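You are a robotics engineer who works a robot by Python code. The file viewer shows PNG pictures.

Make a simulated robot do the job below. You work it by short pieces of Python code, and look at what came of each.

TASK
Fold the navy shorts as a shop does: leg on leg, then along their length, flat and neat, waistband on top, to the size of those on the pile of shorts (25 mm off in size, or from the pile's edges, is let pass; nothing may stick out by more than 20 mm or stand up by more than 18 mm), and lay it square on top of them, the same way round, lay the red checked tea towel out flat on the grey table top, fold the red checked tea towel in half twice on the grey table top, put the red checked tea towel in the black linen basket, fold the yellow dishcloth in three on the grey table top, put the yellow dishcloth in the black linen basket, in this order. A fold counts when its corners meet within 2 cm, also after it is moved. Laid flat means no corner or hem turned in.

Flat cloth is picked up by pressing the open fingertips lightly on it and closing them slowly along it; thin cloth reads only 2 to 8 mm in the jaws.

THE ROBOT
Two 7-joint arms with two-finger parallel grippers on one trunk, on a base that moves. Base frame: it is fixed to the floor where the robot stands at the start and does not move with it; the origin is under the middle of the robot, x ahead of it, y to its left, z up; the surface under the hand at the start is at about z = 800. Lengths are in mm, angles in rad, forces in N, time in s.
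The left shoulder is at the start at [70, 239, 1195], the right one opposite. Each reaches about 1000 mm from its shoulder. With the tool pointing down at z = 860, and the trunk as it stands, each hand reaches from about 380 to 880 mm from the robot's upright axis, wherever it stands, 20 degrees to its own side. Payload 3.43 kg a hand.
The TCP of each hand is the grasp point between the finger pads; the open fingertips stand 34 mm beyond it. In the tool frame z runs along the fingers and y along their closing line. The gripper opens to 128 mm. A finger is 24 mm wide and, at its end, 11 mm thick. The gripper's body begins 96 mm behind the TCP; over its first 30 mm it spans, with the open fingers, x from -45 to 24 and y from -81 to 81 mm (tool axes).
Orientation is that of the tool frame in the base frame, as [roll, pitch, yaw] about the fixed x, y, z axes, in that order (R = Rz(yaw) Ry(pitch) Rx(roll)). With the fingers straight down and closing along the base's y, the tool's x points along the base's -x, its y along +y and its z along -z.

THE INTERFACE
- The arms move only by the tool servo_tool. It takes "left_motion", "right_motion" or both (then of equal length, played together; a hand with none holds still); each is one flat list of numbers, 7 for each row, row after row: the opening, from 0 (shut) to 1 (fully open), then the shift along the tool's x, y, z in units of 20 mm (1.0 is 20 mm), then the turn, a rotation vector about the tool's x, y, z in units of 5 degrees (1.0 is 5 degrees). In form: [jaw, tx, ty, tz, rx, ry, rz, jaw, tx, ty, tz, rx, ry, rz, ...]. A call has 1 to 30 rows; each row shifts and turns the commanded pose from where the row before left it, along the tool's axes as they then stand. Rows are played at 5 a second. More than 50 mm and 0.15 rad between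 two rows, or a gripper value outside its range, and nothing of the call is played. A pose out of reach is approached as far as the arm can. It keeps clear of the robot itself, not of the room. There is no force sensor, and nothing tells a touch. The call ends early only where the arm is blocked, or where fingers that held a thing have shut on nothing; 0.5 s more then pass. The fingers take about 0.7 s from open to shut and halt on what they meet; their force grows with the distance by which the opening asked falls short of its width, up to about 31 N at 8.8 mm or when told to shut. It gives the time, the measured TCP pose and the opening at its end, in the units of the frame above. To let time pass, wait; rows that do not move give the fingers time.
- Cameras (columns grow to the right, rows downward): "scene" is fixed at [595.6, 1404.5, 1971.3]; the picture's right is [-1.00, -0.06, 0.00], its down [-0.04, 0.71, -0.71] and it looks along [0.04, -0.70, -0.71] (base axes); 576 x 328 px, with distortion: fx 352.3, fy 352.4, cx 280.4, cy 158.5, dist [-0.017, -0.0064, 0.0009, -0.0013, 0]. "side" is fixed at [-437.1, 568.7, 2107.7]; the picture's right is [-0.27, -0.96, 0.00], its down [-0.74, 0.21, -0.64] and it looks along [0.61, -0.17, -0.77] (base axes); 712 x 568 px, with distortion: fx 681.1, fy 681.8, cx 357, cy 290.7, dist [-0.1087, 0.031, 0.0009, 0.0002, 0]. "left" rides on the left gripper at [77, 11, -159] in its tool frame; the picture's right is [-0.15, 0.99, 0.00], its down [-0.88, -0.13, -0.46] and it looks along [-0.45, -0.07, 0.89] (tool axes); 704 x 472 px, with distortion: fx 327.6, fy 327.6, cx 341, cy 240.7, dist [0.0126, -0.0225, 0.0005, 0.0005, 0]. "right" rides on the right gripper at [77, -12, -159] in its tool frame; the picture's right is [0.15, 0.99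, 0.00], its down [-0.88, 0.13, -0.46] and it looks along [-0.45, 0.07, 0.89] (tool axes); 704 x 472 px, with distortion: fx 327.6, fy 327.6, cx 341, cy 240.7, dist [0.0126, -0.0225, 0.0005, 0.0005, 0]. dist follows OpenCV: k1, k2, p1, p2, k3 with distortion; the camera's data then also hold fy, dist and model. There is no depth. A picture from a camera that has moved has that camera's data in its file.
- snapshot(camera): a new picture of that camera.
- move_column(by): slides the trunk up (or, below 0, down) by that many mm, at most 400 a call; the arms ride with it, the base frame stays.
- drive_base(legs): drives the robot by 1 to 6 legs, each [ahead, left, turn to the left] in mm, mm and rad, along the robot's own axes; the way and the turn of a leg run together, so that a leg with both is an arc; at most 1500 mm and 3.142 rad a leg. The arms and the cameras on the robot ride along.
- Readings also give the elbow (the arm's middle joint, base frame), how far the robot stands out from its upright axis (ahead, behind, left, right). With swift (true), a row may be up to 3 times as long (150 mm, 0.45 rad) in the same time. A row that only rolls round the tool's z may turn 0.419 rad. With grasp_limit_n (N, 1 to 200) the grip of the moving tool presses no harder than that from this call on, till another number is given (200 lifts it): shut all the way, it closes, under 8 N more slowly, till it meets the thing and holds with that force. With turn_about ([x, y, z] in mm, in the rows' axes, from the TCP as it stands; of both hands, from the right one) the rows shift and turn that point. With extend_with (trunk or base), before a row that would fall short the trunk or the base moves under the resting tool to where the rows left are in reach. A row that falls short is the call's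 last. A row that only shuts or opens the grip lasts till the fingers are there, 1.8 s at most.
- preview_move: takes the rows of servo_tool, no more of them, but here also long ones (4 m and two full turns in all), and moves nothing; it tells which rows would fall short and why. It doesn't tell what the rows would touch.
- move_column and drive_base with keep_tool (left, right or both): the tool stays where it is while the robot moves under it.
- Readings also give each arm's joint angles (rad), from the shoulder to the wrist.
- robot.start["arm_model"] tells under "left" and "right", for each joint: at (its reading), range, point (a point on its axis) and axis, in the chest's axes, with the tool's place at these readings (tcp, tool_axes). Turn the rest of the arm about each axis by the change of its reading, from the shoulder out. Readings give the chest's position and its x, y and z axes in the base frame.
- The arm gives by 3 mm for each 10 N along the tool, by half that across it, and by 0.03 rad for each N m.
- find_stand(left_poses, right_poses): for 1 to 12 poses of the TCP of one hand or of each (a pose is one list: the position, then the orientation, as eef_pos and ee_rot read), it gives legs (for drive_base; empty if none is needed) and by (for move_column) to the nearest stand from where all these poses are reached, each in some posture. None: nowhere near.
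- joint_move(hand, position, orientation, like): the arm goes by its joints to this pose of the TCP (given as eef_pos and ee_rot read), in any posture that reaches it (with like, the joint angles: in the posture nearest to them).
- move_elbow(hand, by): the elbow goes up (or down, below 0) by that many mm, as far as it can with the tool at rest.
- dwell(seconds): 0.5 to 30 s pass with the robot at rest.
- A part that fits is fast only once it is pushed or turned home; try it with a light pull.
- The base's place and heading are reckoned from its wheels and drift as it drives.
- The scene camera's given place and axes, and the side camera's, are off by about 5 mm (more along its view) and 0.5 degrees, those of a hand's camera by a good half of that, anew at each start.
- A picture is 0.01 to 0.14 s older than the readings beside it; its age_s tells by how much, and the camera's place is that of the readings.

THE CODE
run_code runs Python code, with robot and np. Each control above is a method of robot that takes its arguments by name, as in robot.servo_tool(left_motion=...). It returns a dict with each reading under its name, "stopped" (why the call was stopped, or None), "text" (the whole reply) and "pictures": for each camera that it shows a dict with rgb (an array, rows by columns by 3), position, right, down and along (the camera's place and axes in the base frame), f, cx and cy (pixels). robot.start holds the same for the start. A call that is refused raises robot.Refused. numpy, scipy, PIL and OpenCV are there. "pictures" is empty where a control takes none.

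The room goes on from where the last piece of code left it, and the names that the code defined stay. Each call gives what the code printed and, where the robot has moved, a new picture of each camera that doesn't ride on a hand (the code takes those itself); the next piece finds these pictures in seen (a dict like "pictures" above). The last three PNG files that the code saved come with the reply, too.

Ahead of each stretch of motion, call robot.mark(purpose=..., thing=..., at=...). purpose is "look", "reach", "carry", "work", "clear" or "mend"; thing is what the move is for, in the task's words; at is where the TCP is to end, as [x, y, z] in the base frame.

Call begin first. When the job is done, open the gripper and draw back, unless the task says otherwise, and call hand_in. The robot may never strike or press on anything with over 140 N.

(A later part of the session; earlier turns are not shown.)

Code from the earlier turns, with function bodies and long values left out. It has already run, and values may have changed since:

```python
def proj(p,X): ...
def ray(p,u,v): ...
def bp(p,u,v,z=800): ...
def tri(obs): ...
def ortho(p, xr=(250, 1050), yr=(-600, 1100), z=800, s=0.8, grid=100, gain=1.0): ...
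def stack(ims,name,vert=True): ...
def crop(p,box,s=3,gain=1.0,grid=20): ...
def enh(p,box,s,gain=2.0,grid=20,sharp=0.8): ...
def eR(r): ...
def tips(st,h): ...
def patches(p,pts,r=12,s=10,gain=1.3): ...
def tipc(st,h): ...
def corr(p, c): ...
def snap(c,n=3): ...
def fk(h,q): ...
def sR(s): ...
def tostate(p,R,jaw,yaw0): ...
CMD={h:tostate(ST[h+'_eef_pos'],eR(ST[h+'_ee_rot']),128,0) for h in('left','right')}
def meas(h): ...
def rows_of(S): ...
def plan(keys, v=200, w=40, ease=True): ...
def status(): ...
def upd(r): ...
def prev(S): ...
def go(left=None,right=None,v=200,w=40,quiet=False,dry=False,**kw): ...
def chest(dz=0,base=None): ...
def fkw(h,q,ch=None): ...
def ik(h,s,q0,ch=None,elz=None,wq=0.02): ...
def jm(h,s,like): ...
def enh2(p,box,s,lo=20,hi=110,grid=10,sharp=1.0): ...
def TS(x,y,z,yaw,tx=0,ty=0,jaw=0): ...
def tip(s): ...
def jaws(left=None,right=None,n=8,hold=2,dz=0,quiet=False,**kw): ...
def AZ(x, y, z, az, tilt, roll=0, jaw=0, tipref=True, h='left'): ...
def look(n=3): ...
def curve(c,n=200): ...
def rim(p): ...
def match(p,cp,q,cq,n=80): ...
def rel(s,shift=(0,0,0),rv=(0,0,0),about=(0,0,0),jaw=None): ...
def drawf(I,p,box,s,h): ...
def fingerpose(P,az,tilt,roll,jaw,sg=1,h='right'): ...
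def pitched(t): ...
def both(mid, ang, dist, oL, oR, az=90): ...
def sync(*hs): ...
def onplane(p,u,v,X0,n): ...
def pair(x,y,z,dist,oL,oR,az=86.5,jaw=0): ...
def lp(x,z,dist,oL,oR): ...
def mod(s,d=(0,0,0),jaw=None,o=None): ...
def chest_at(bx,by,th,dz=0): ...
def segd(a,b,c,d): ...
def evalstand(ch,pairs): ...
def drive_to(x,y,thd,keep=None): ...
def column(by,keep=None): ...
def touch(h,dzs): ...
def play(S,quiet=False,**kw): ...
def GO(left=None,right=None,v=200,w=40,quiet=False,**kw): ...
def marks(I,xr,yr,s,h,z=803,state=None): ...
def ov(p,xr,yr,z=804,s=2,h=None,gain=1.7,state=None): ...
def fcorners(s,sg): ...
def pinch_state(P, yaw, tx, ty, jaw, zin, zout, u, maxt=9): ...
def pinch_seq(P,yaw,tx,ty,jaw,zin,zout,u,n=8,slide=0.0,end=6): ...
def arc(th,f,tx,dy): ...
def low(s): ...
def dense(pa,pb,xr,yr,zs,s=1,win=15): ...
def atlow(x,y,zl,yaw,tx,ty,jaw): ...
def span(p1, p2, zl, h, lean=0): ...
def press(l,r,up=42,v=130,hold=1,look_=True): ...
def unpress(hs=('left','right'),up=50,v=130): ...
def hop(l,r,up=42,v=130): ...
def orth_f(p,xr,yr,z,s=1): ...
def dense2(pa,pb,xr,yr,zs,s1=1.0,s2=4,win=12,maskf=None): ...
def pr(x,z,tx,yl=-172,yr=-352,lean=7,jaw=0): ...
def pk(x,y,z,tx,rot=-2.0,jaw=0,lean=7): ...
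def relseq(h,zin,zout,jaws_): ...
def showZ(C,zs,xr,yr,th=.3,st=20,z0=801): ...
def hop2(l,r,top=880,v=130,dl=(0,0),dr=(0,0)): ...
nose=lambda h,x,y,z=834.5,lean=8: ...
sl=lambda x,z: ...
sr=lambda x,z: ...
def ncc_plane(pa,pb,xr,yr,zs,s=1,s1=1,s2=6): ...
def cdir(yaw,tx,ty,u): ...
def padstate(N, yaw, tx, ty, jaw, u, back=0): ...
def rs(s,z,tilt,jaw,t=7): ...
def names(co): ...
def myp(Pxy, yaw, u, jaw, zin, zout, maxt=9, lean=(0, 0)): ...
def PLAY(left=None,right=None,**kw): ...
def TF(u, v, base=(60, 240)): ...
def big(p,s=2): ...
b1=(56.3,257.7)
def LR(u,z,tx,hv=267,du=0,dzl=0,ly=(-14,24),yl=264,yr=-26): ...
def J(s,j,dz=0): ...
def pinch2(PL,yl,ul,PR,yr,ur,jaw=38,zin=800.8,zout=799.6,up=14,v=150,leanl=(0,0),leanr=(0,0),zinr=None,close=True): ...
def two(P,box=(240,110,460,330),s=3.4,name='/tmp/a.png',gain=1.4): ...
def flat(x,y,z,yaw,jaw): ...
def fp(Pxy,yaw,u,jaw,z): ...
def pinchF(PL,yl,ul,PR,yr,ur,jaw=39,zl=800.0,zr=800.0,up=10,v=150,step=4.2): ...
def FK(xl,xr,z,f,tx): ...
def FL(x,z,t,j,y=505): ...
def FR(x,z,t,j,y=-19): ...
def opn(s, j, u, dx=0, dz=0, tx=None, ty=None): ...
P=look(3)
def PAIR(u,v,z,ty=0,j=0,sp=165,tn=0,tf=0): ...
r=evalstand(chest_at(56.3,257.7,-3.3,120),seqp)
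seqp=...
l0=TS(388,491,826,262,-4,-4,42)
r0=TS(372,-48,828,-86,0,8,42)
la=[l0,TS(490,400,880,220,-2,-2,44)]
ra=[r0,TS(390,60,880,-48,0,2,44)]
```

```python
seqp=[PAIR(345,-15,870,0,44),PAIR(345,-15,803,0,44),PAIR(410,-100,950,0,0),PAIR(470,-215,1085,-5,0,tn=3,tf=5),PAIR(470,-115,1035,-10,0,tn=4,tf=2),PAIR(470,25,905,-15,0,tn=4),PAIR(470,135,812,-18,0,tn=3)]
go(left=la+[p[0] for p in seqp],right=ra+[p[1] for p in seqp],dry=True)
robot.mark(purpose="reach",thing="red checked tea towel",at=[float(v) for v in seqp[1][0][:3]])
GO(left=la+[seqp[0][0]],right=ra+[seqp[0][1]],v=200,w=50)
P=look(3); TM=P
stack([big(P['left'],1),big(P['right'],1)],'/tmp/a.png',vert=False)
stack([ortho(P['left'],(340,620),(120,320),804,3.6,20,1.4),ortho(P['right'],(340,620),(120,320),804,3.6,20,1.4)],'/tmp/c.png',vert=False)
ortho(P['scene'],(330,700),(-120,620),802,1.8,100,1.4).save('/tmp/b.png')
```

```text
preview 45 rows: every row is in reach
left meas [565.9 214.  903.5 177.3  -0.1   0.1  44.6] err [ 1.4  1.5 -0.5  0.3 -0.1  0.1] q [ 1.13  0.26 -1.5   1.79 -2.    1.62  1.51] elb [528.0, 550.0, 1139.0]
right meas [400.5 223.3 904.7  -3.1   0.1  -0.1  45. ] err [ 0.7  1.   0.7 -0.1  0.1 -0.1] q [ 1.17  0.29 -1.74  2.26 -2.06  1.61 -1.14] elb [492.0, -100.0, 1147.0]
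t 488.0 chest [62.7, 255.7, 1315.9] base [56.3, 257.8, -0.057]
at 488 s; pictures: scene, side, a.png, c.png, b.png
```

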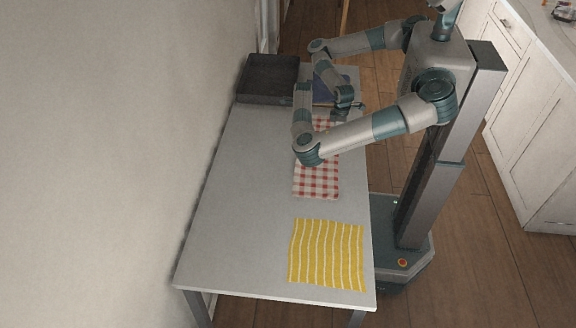

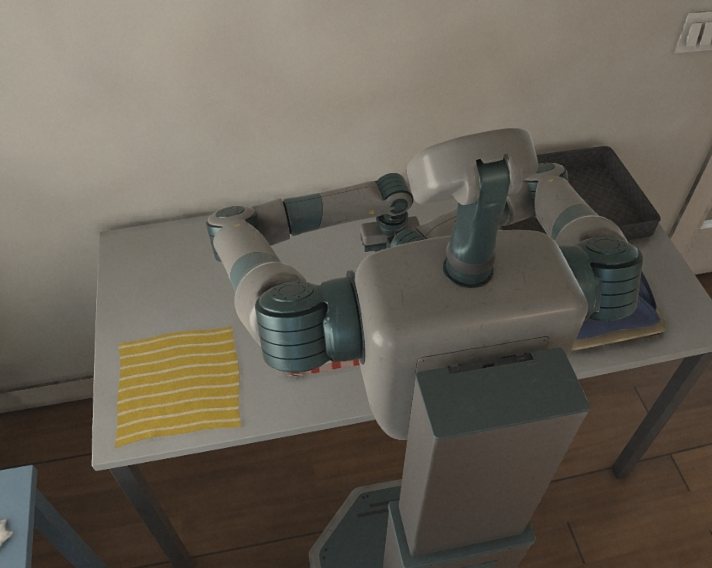

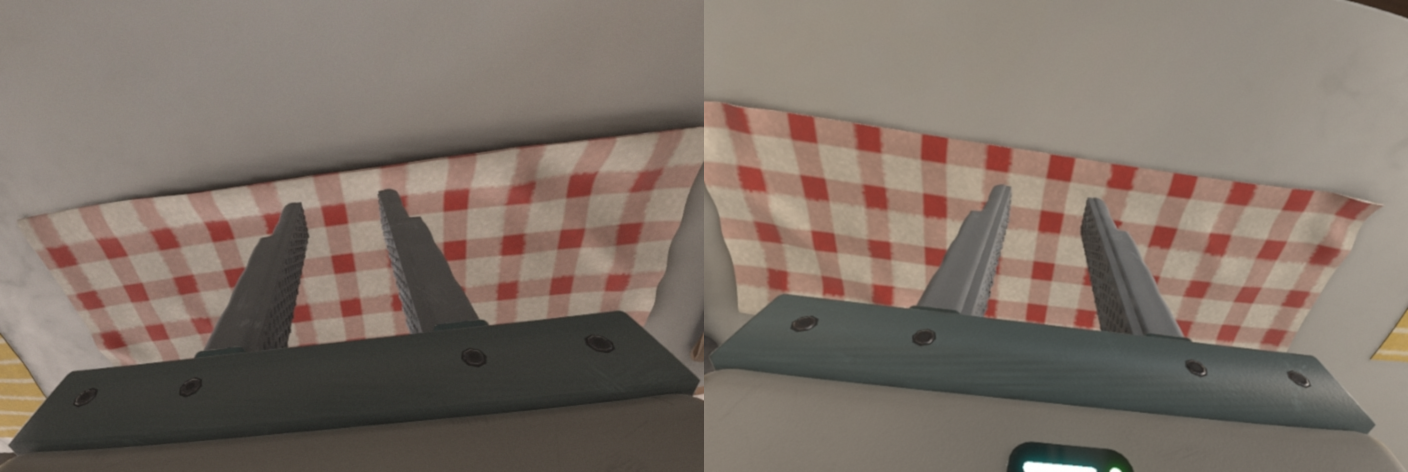

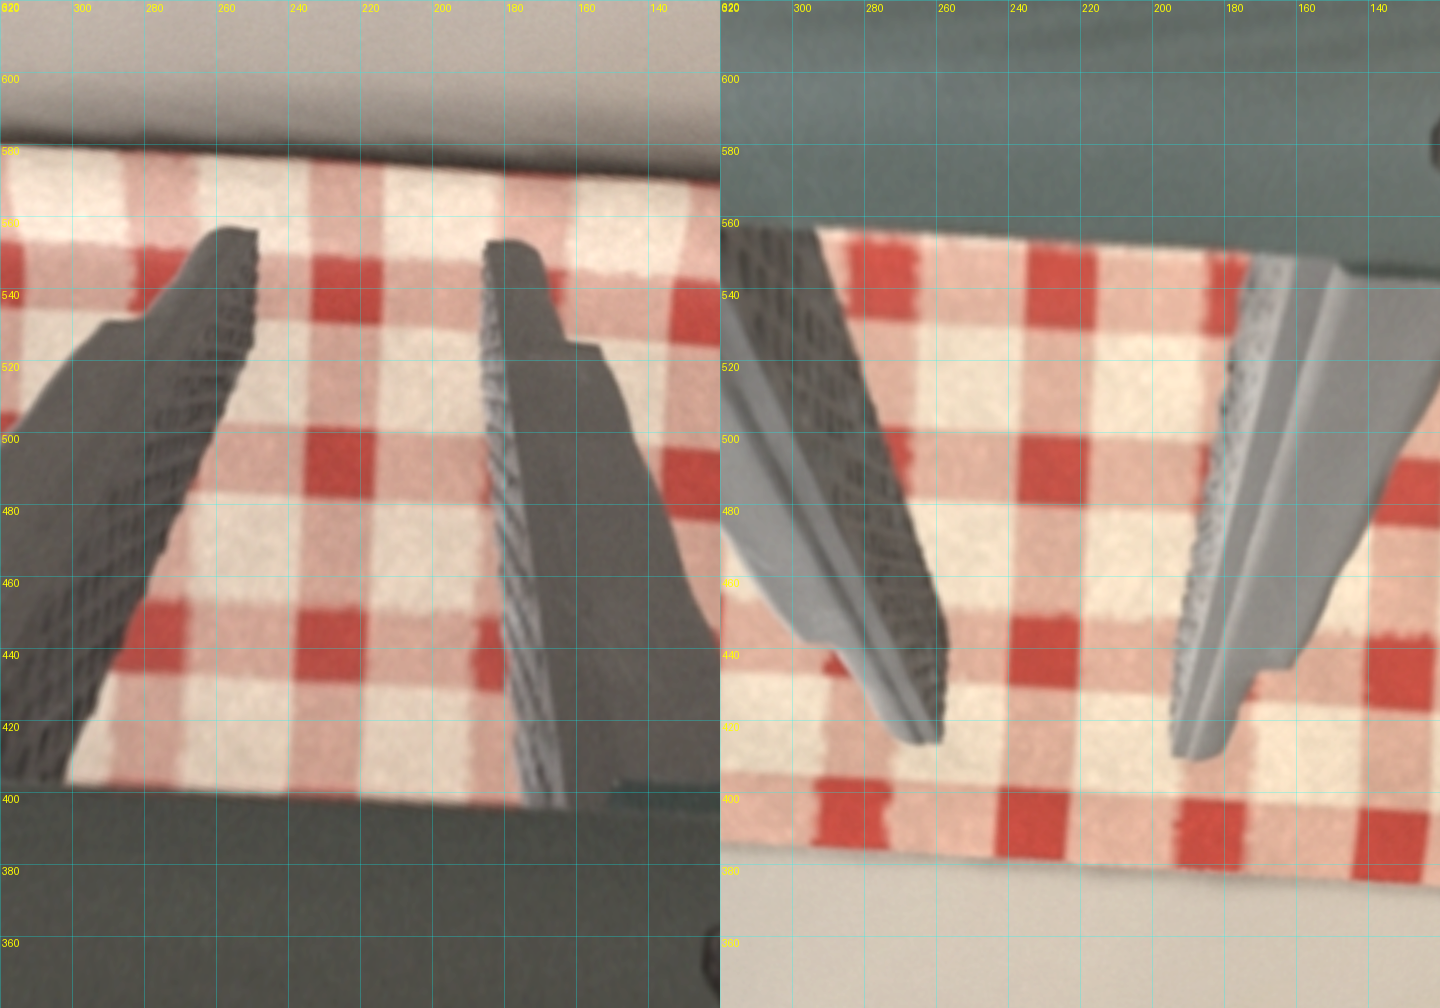

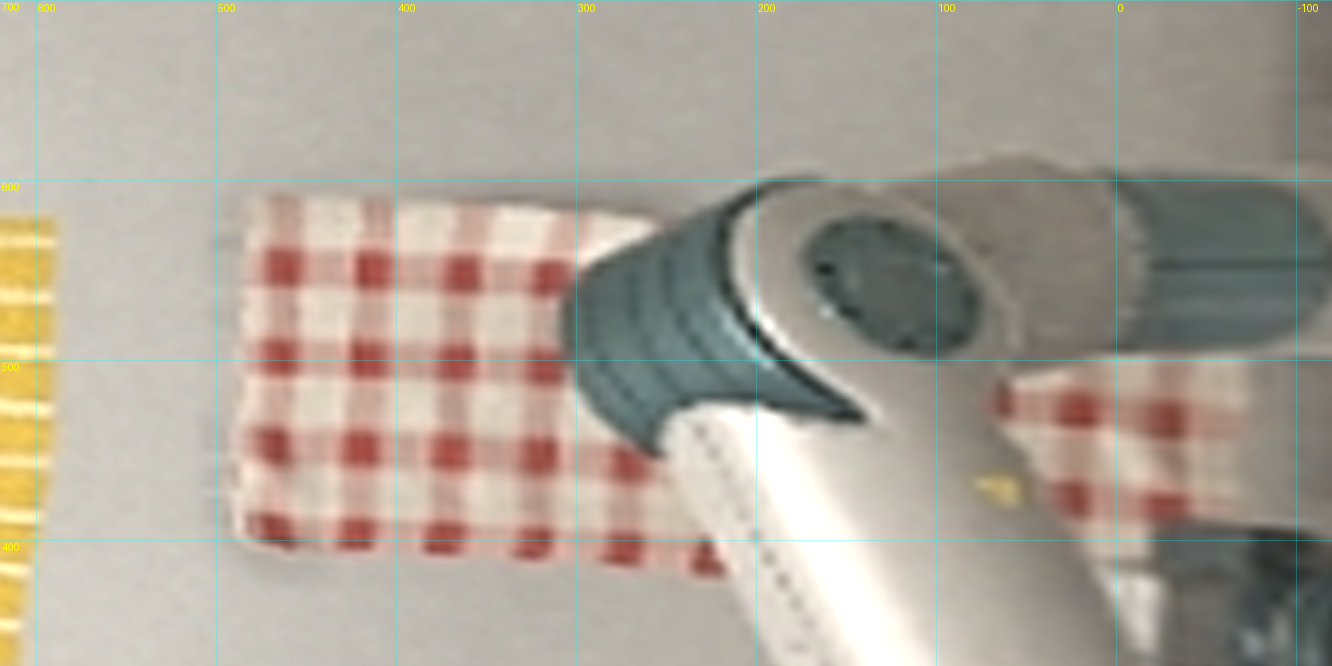

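```python
sl=atlow(562,210.3,800.6,177,0,0,52); sr=atlow(394.5,220.2,800.6,-3,0,0,52)
GO(left=[J(sl,52,12)],right=[J(sr,52,12)],v=120,w=40,quiet=True)
GO(left=[sl],right=[sr],v=30,w=40)
js=np.linspace(52,6,10)[1:]
PLAY(left=[J(sl,j) for j in js]+[J(sl,0,1.0)],right=[J(sr,j) for j in js]+[J(sr,0,1.0)])
P=look(3); two(P,(220,90,480,330),2.9)
```

```text
left meas [563.1 211.6 836.6 177.1  -0.1   0.1  50.8] err [ 1.1  1.3  2.   0.1 -0.1  0.1] q [ 1.05  0.25 -1.55  1.7  -2.09  1.53  1.46] elb [511.0, 545.0, 1106.0]
right meas [395.  220.9 836.8  -3.1   0.1   0.1  50.4] err [ 0.5  0.7  2.2 -0.1  0.1  0.1] q [ 1.07  0.3  -1.83  2.17 -2.2   1.52 -1.2 ] elb [471.0, -106.0, 1109.0]
t 490.1 chest [62.1, 255.6, 1316.2] base [56.4, 257.8, -0.057]
left meas [563.5 211.1 836.9 177.1   0.1  -0.1   9. ] err [ 1.5  0.8  1.3  0.1  0.1 -0.1] q [ 1.05  0.25 -1.55  1.7  -2.09  1.52  1.46] elb [511.0, 545.0, 1106.0]
right meas [395.6 221.1 837.   -2.8  -0.2   0.1   6.8] err [ 1.1  0.9  1.4  0.2 -0.2  0.1] q [ 1.07  0.3  -1.83  2.17 -2.19  1.52 -1.21] elb [471.0, -106.0, 1110.0]
t 493.0 chest [61.7, 255.6, 1316.0] base [56.4, 257.8, -0.057]
at 493 s; pictures: scene, side, a.png
```

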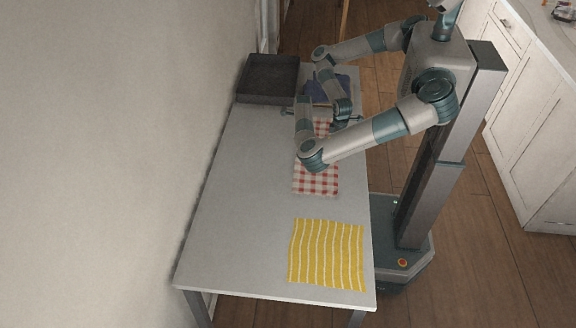

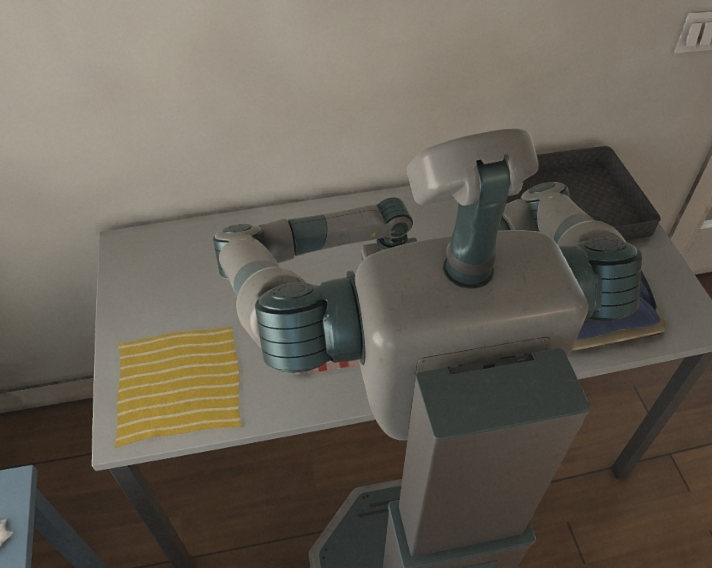

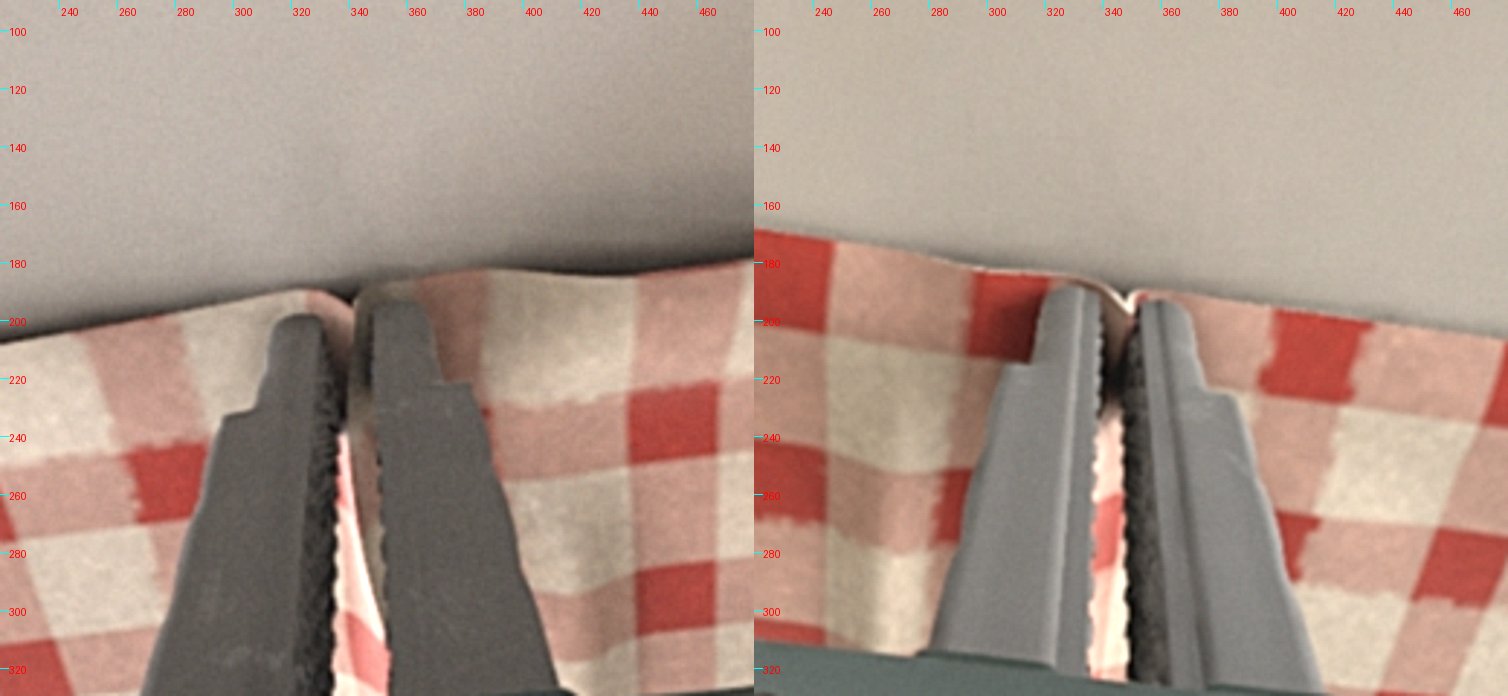

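```python
PLAY(left=[J(sl,0,3),J(sl,0,4),J(sl,0,4.5),J(sl,0,4.5)],right=[J(sr,0,3),J(sr,0,4),J(sr,0,4.5),J(sr,0,4.5)])
P=look(3); two(P,(270,140,420,290),5)
```

```text
left meas [563.4 211.4 839.1 177.1   0.1   0.    7.6] err [1.4 1.1 0.  0.1 0.1 0. ] q [ 1.05  0.25 -1.55  1.7  -2.09  1.53  1.46] elb [512.0, 545.0, 1107.0]
right meas [395.4 221.6 839.2  -2.9  -0.2  -0.    6.8] err [ 0.9  1.4  0.1  0.1 -0.2 -0. ] q [ 1.08  0.3  -1.83  2.17 -2.19  1.53 -1.2 ] elb [472.0, -105.0, 1111.0]
t 494.0 chest [62.4, 255.5, 1315.9] base [56.4, 257.8, -0.057]
at 494 s; pictures: scene, side, a.png
```

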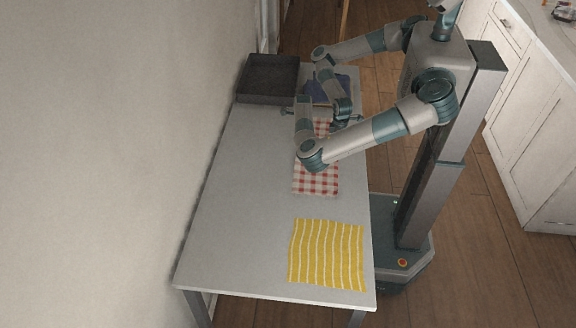

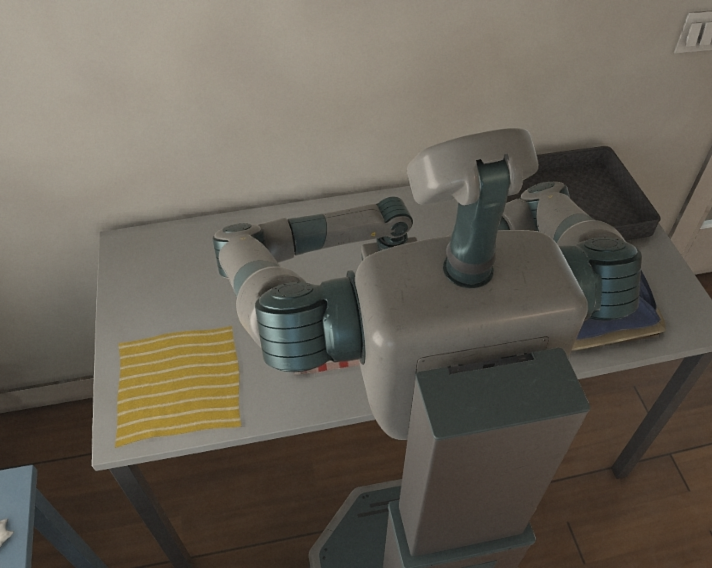

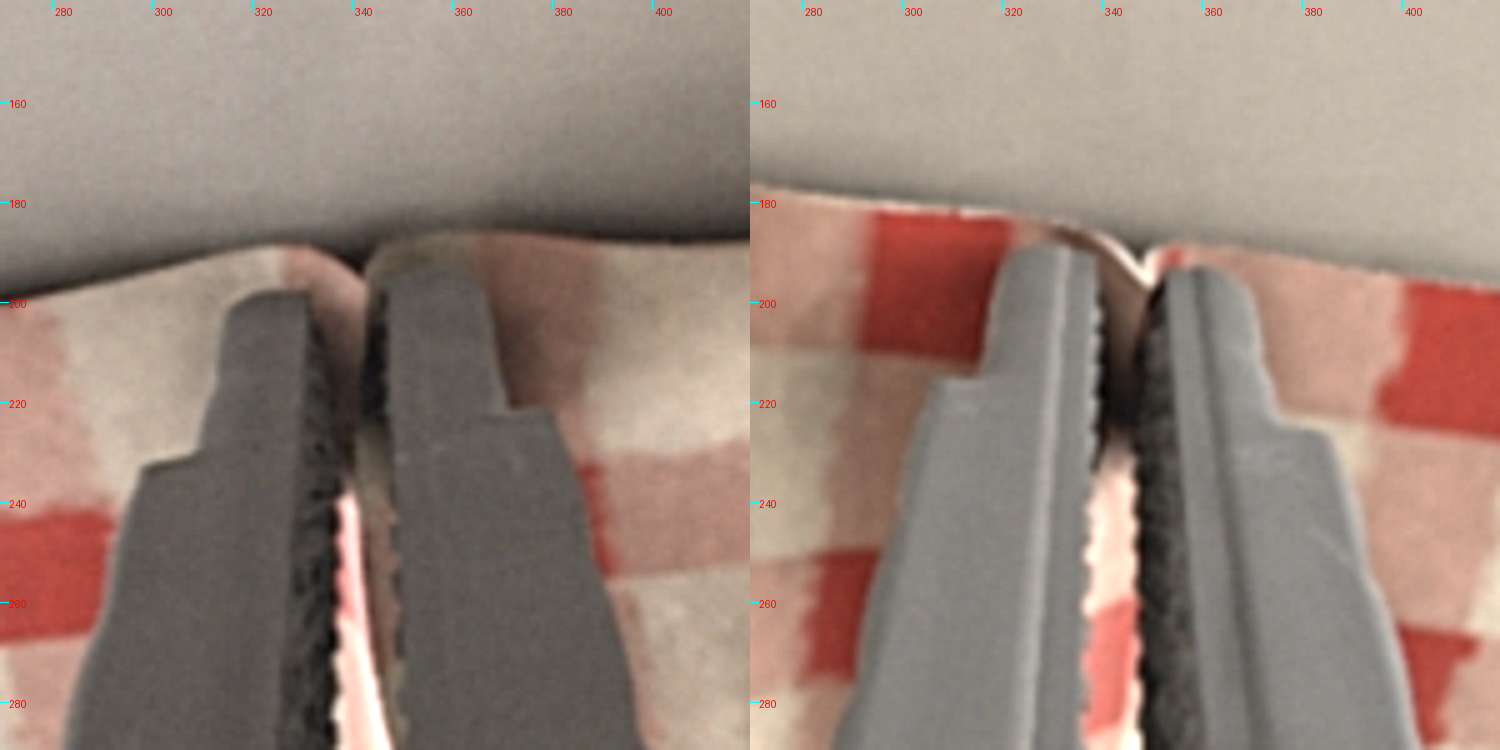

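```python
robot.mark(purpose="work",thing="red checked tea towel",at=[float(v) for v in seqp[-1][0][:3]])
sp=float(np.linalg.norm(tip(CMD['left'])-tip(CMD['right']))); print(sp)
k=[PAIR(345,-20,840,0,0,sp=sp),PAIR(375,-50,915,0,0,sp=sp)]
GO(left=[p[0] for p in k],right=[p[1] for p in k],v=90,w=40)
P=look(3)
stack([big(P['left'],1),big(P['right'],1)],'/tmp/a.png',vert=False)
```

```text
167.79231210040584
left meas [596.3 177.1 948.5 177.1   0.    0.    3.6] err [ 1.1  1.5 -0.5  0.1  0.   0. ] q [ 1.2   0.18 -1.44  1.68 -1.93  1.66  1.47] elb [543.0, 512.0, 1166.0]
right meas [428.3 186.6 948.6  -2.9  -0.3  -0.    6.8] err [ 0.6  1.1 -0.4  0.1 -0.3 -0. ] q [ 1.26  0.4  -1.68  2.31 -1.93  1.6  -1.23] elb [493.0, -144.0, 1189.0]
t 497.0 chest [62.9, 255.0, 1315.9] base [56.3, 257.8, -0.057]
at 497 s; pictures: scene, side, a.png
```

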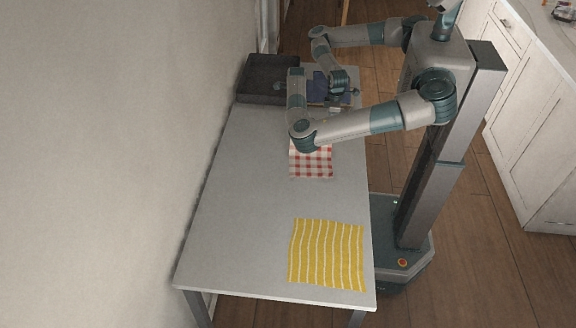

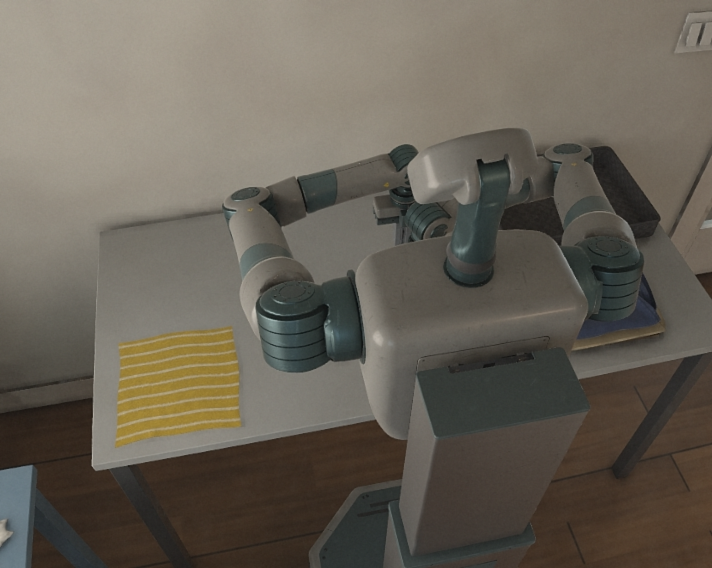

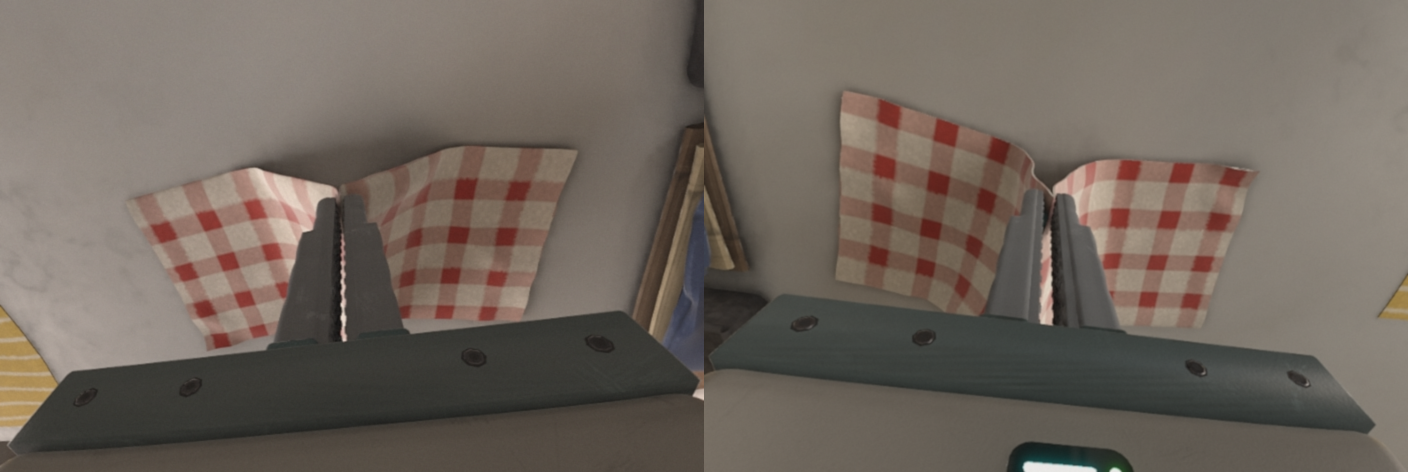

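```python
k=[PAIR(435,-150,1010,-2,0,sp=sp,tn=1,tf=2),PAIR(470,-215,1088,-5,0,sp=sp,tn=3,tf=5)]
GO(left=[p[0] for p in k],right=[p[1] for p in k],v=110,w=40)
P=look(3)
stack([big(P['left'],1),big(P['right'],1)],'/tmp/a.png',vert=False)
enh(P['scene'],(250,60,370,180),8,gain=1.4,grid=20).save('/tmp/b.png')
```

```text
left meas [ 678.     9.6 1122.2  177.1    5.1   -5.     3.6] err [ 0.7  1.4  0.5  0.1  0.1 -0. ] q [ 1.5  -0.21 -1.3   1.1  -1.84  1.68  1.28] elb [545.0, 347.0, 1293.0]
right meas [ 511.2   19.7 1122.3   -2.9    2.8   -5.2    6.8] err [ 0.3  1.5  0.5  0.1 -0.2 -0.2] q [ 1.62  0.79 -1.48  2.29 -1.53  1.72 -1.64] elb [422.0, -286.0, 1334.0]
t 500.8 chest [63.0, 253.2, 1314.4] base [56.3, 257.8, -0.057]
at 501 s; pictures: scene, side, a.png, b.png
```

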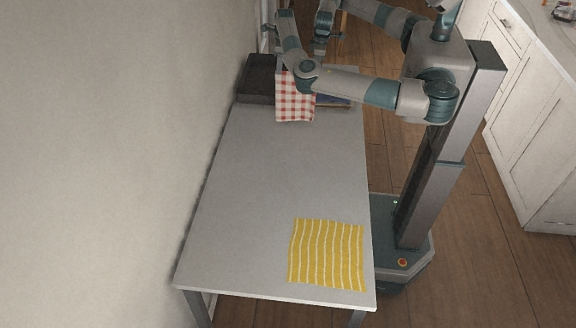

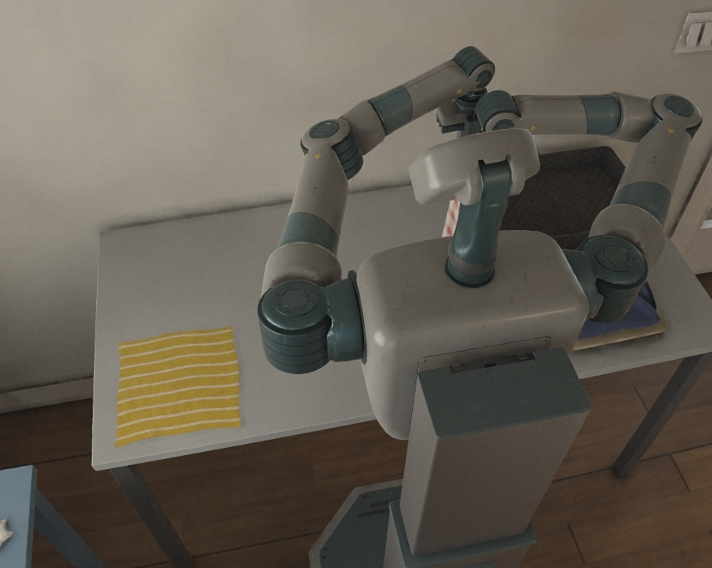

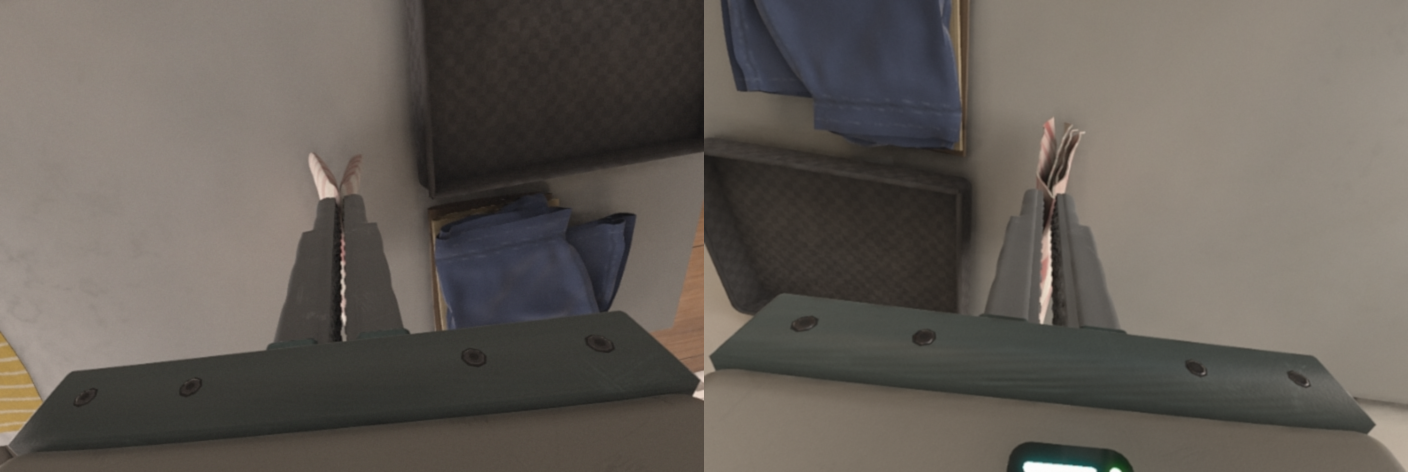

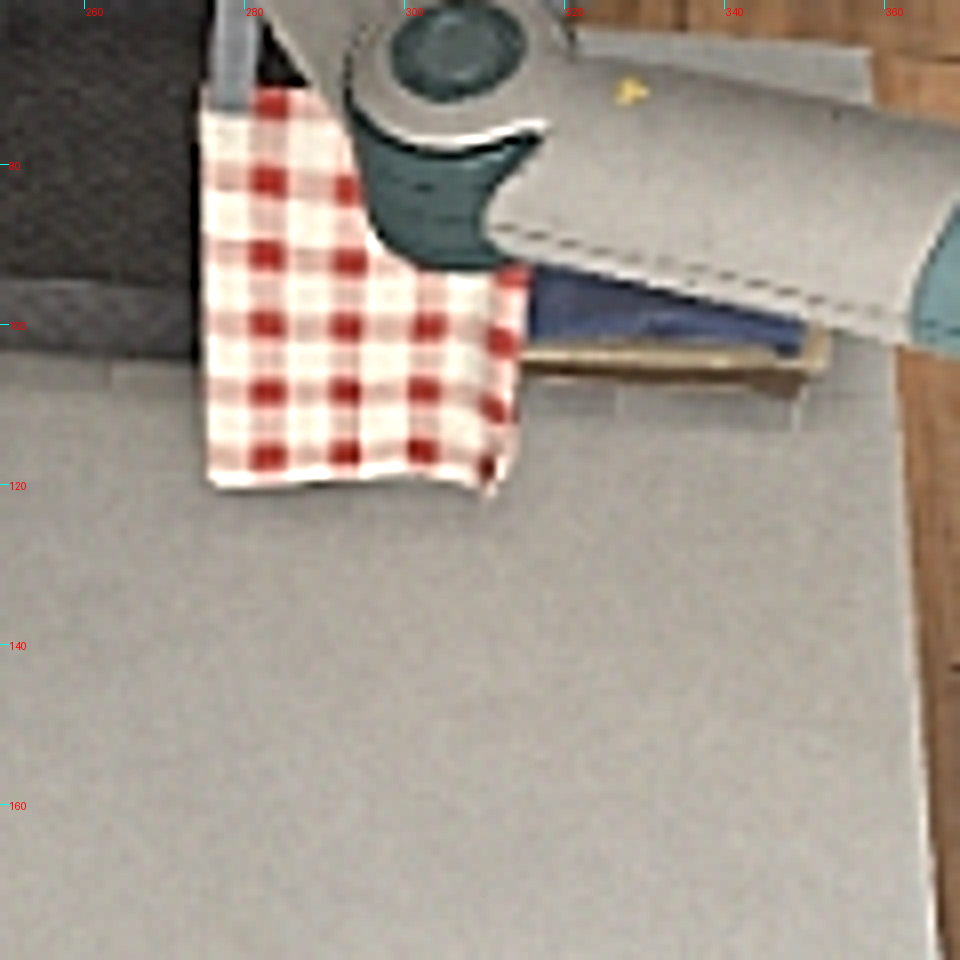

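```python
k=[PAIR(470,-188,1065,-9,0,sp=sp,tn=3,tf=4),PAIR(470,-105,1046,-13,0,sp=sp,tn=3,tf=2),PAIR(470,-35,1003,-15,0,sp=sp,tn=3,tf=1),PAIR(470,108,838,-18,0,sp=sp,tn=3)]
GO(left=[p[0] for p in k],right=[p[1] for p in k],v=150,w=40)
P=look(3)
stack([big(P['left'],1),big(P['right'],1)],'/tmp/a.png',vert=False)
stack([ortho(P['left'],(470,760),(40,340),805,2.5,20,1.4),ortho(P['right'],(470,760),(40,340),805,2.5,20,1.4)],'/tmp/c.png',vert=False)
```

```text
left meas [700.8 339.2 870.8 177.2   0.  -17.8   3.6] err [1.4 1.  0.5 0.2 0.  0.2] q [ 1.01  0.55 -1.26  1.52 -1.86  1.29  0.88] elb [480.0, 670.0, 1123.0]
right meas [530.9 349.6 870.2  -3.    3.1 -18.    4.7] err [ 0.8  1.5 -0.1 -0.   0.1  0. ] q [ 1.3  -0.18 -1.88  1.48 -1.85  1.61 -1.4 ] elb [517.0, 98.0, 1196.0]
t 506.6 chest [63.3, 257.5, 1316.4] base [56.3, 257.8, -0.057]
at 507 s; pictures: scene, side, a.png, c.png
```

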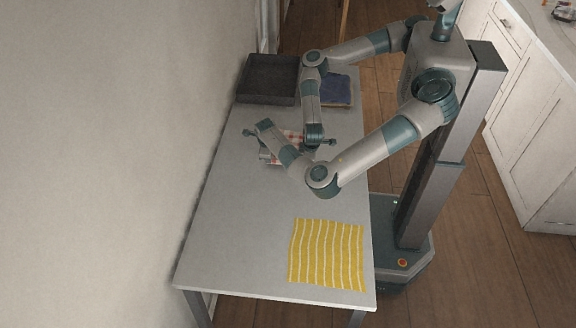

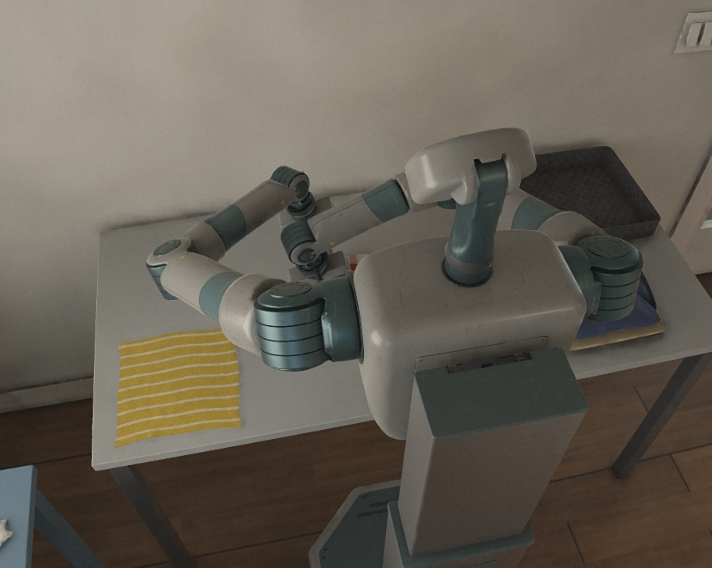

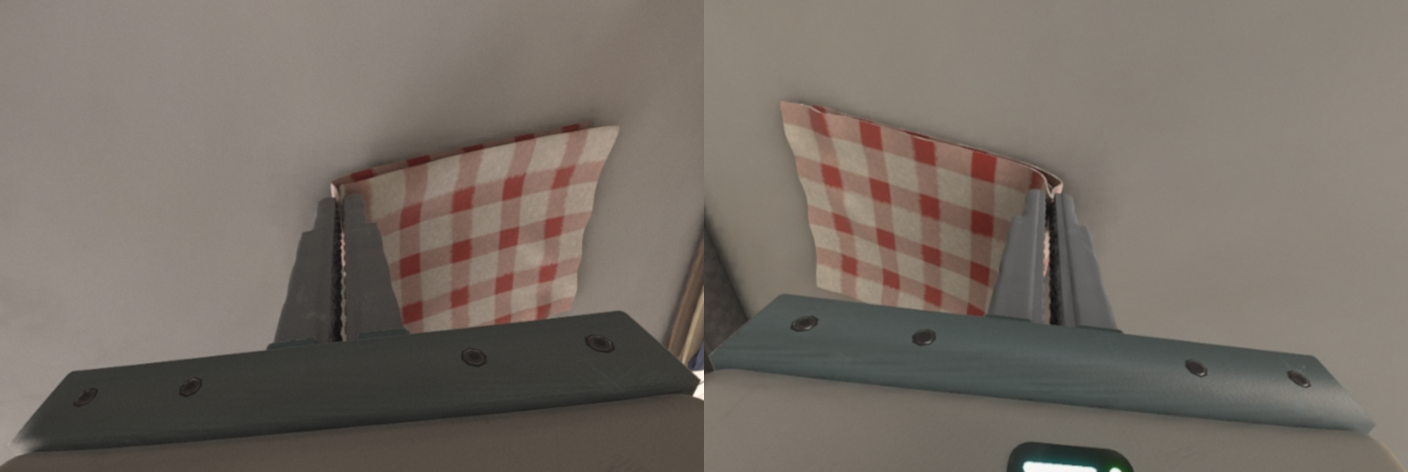

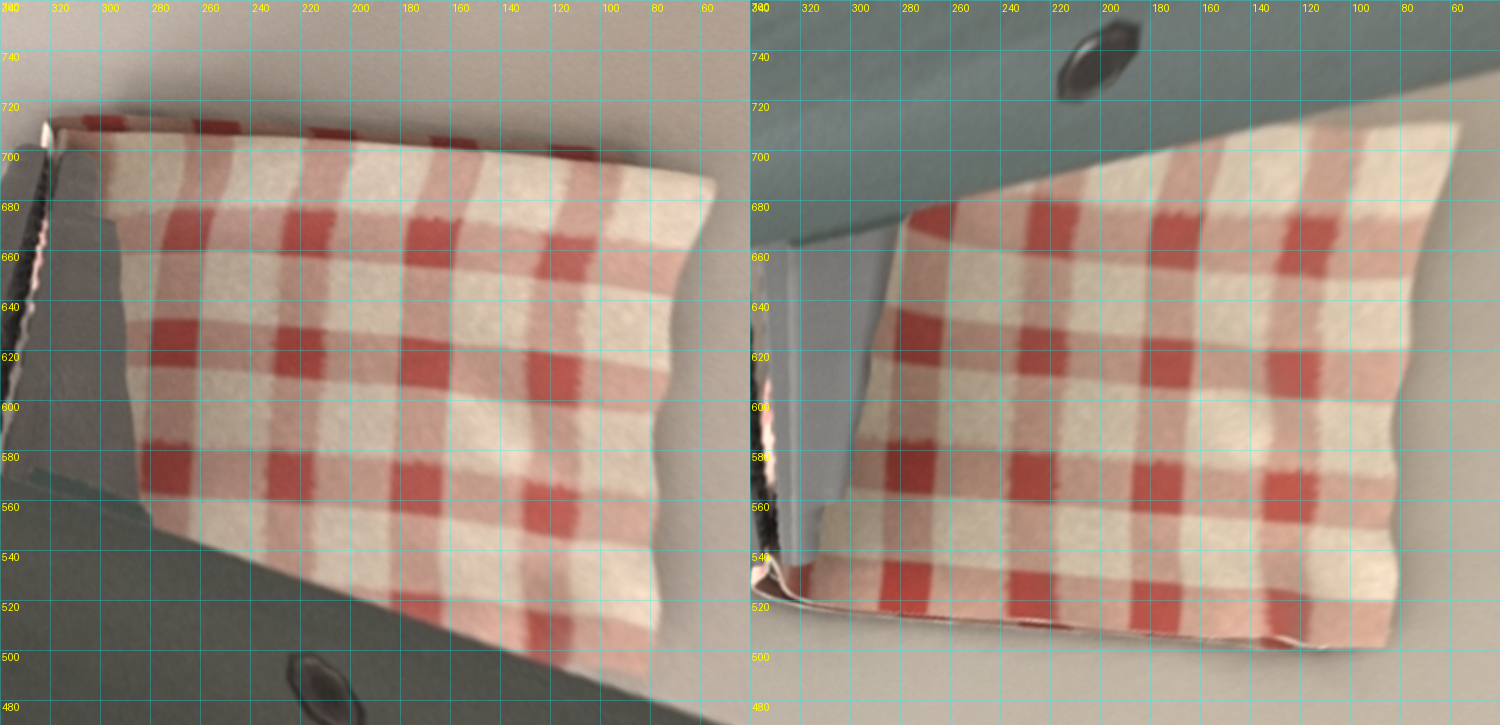

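```python
k=[PAIR(470,128,822,-19,0,sp=sp,tn=2),PAIR(470,142,810.5,-20,0,sp=sp,tn=1)]
print(low(k[1][0]),low(k[1][1]))
GO(left=[p[0] for p in k],right=[p[1] for p in k],v=50,w=30)
P=look(3)
stack([ortho(P['left'],(480,740),(70,390),805,2.4,20,1.4),ortho(P['right'],(480,740),(70,390),805,2.4,20,1.4)],'/tmp/c.png',vert=False)
stack([enh(P['left'],(320,100,660,230),4.3,gain=1.4,grid=20),enh(P['right'],(40,80,380,210),4.3,gain=1.4,grid=20)],'/tmp/a.png')
```

```text
806.0158078773613 805.8223039419277
left meas [703.1 374.5 844.1 177.3  -0.  -20.4   4. ] err [ 1.7  1.2  1.7  0.3 -0.  -0.4] q [ 0.96  0.6  -1.24  1.48 -1.82  1.22  0.76] elb [461.0, 691.0, 1112.0]
right meas [533.9 385.  843.7  -3.1   1.4 -20.4   5. ] err [ 0.6  1.8  1.3 -0.1  0.4 -0.4] q [ 1.24 -0.3  -1.91  1.25 -1.83  1.61 -1.5 ] elb [497.0, 148.0, 1178.0]
t 508.4 chest [62.4, 257.5, 1316.5] base [56.3, 257.8, -0.057]
at 508 s; pictures: scene, side, c.png, a.png
```

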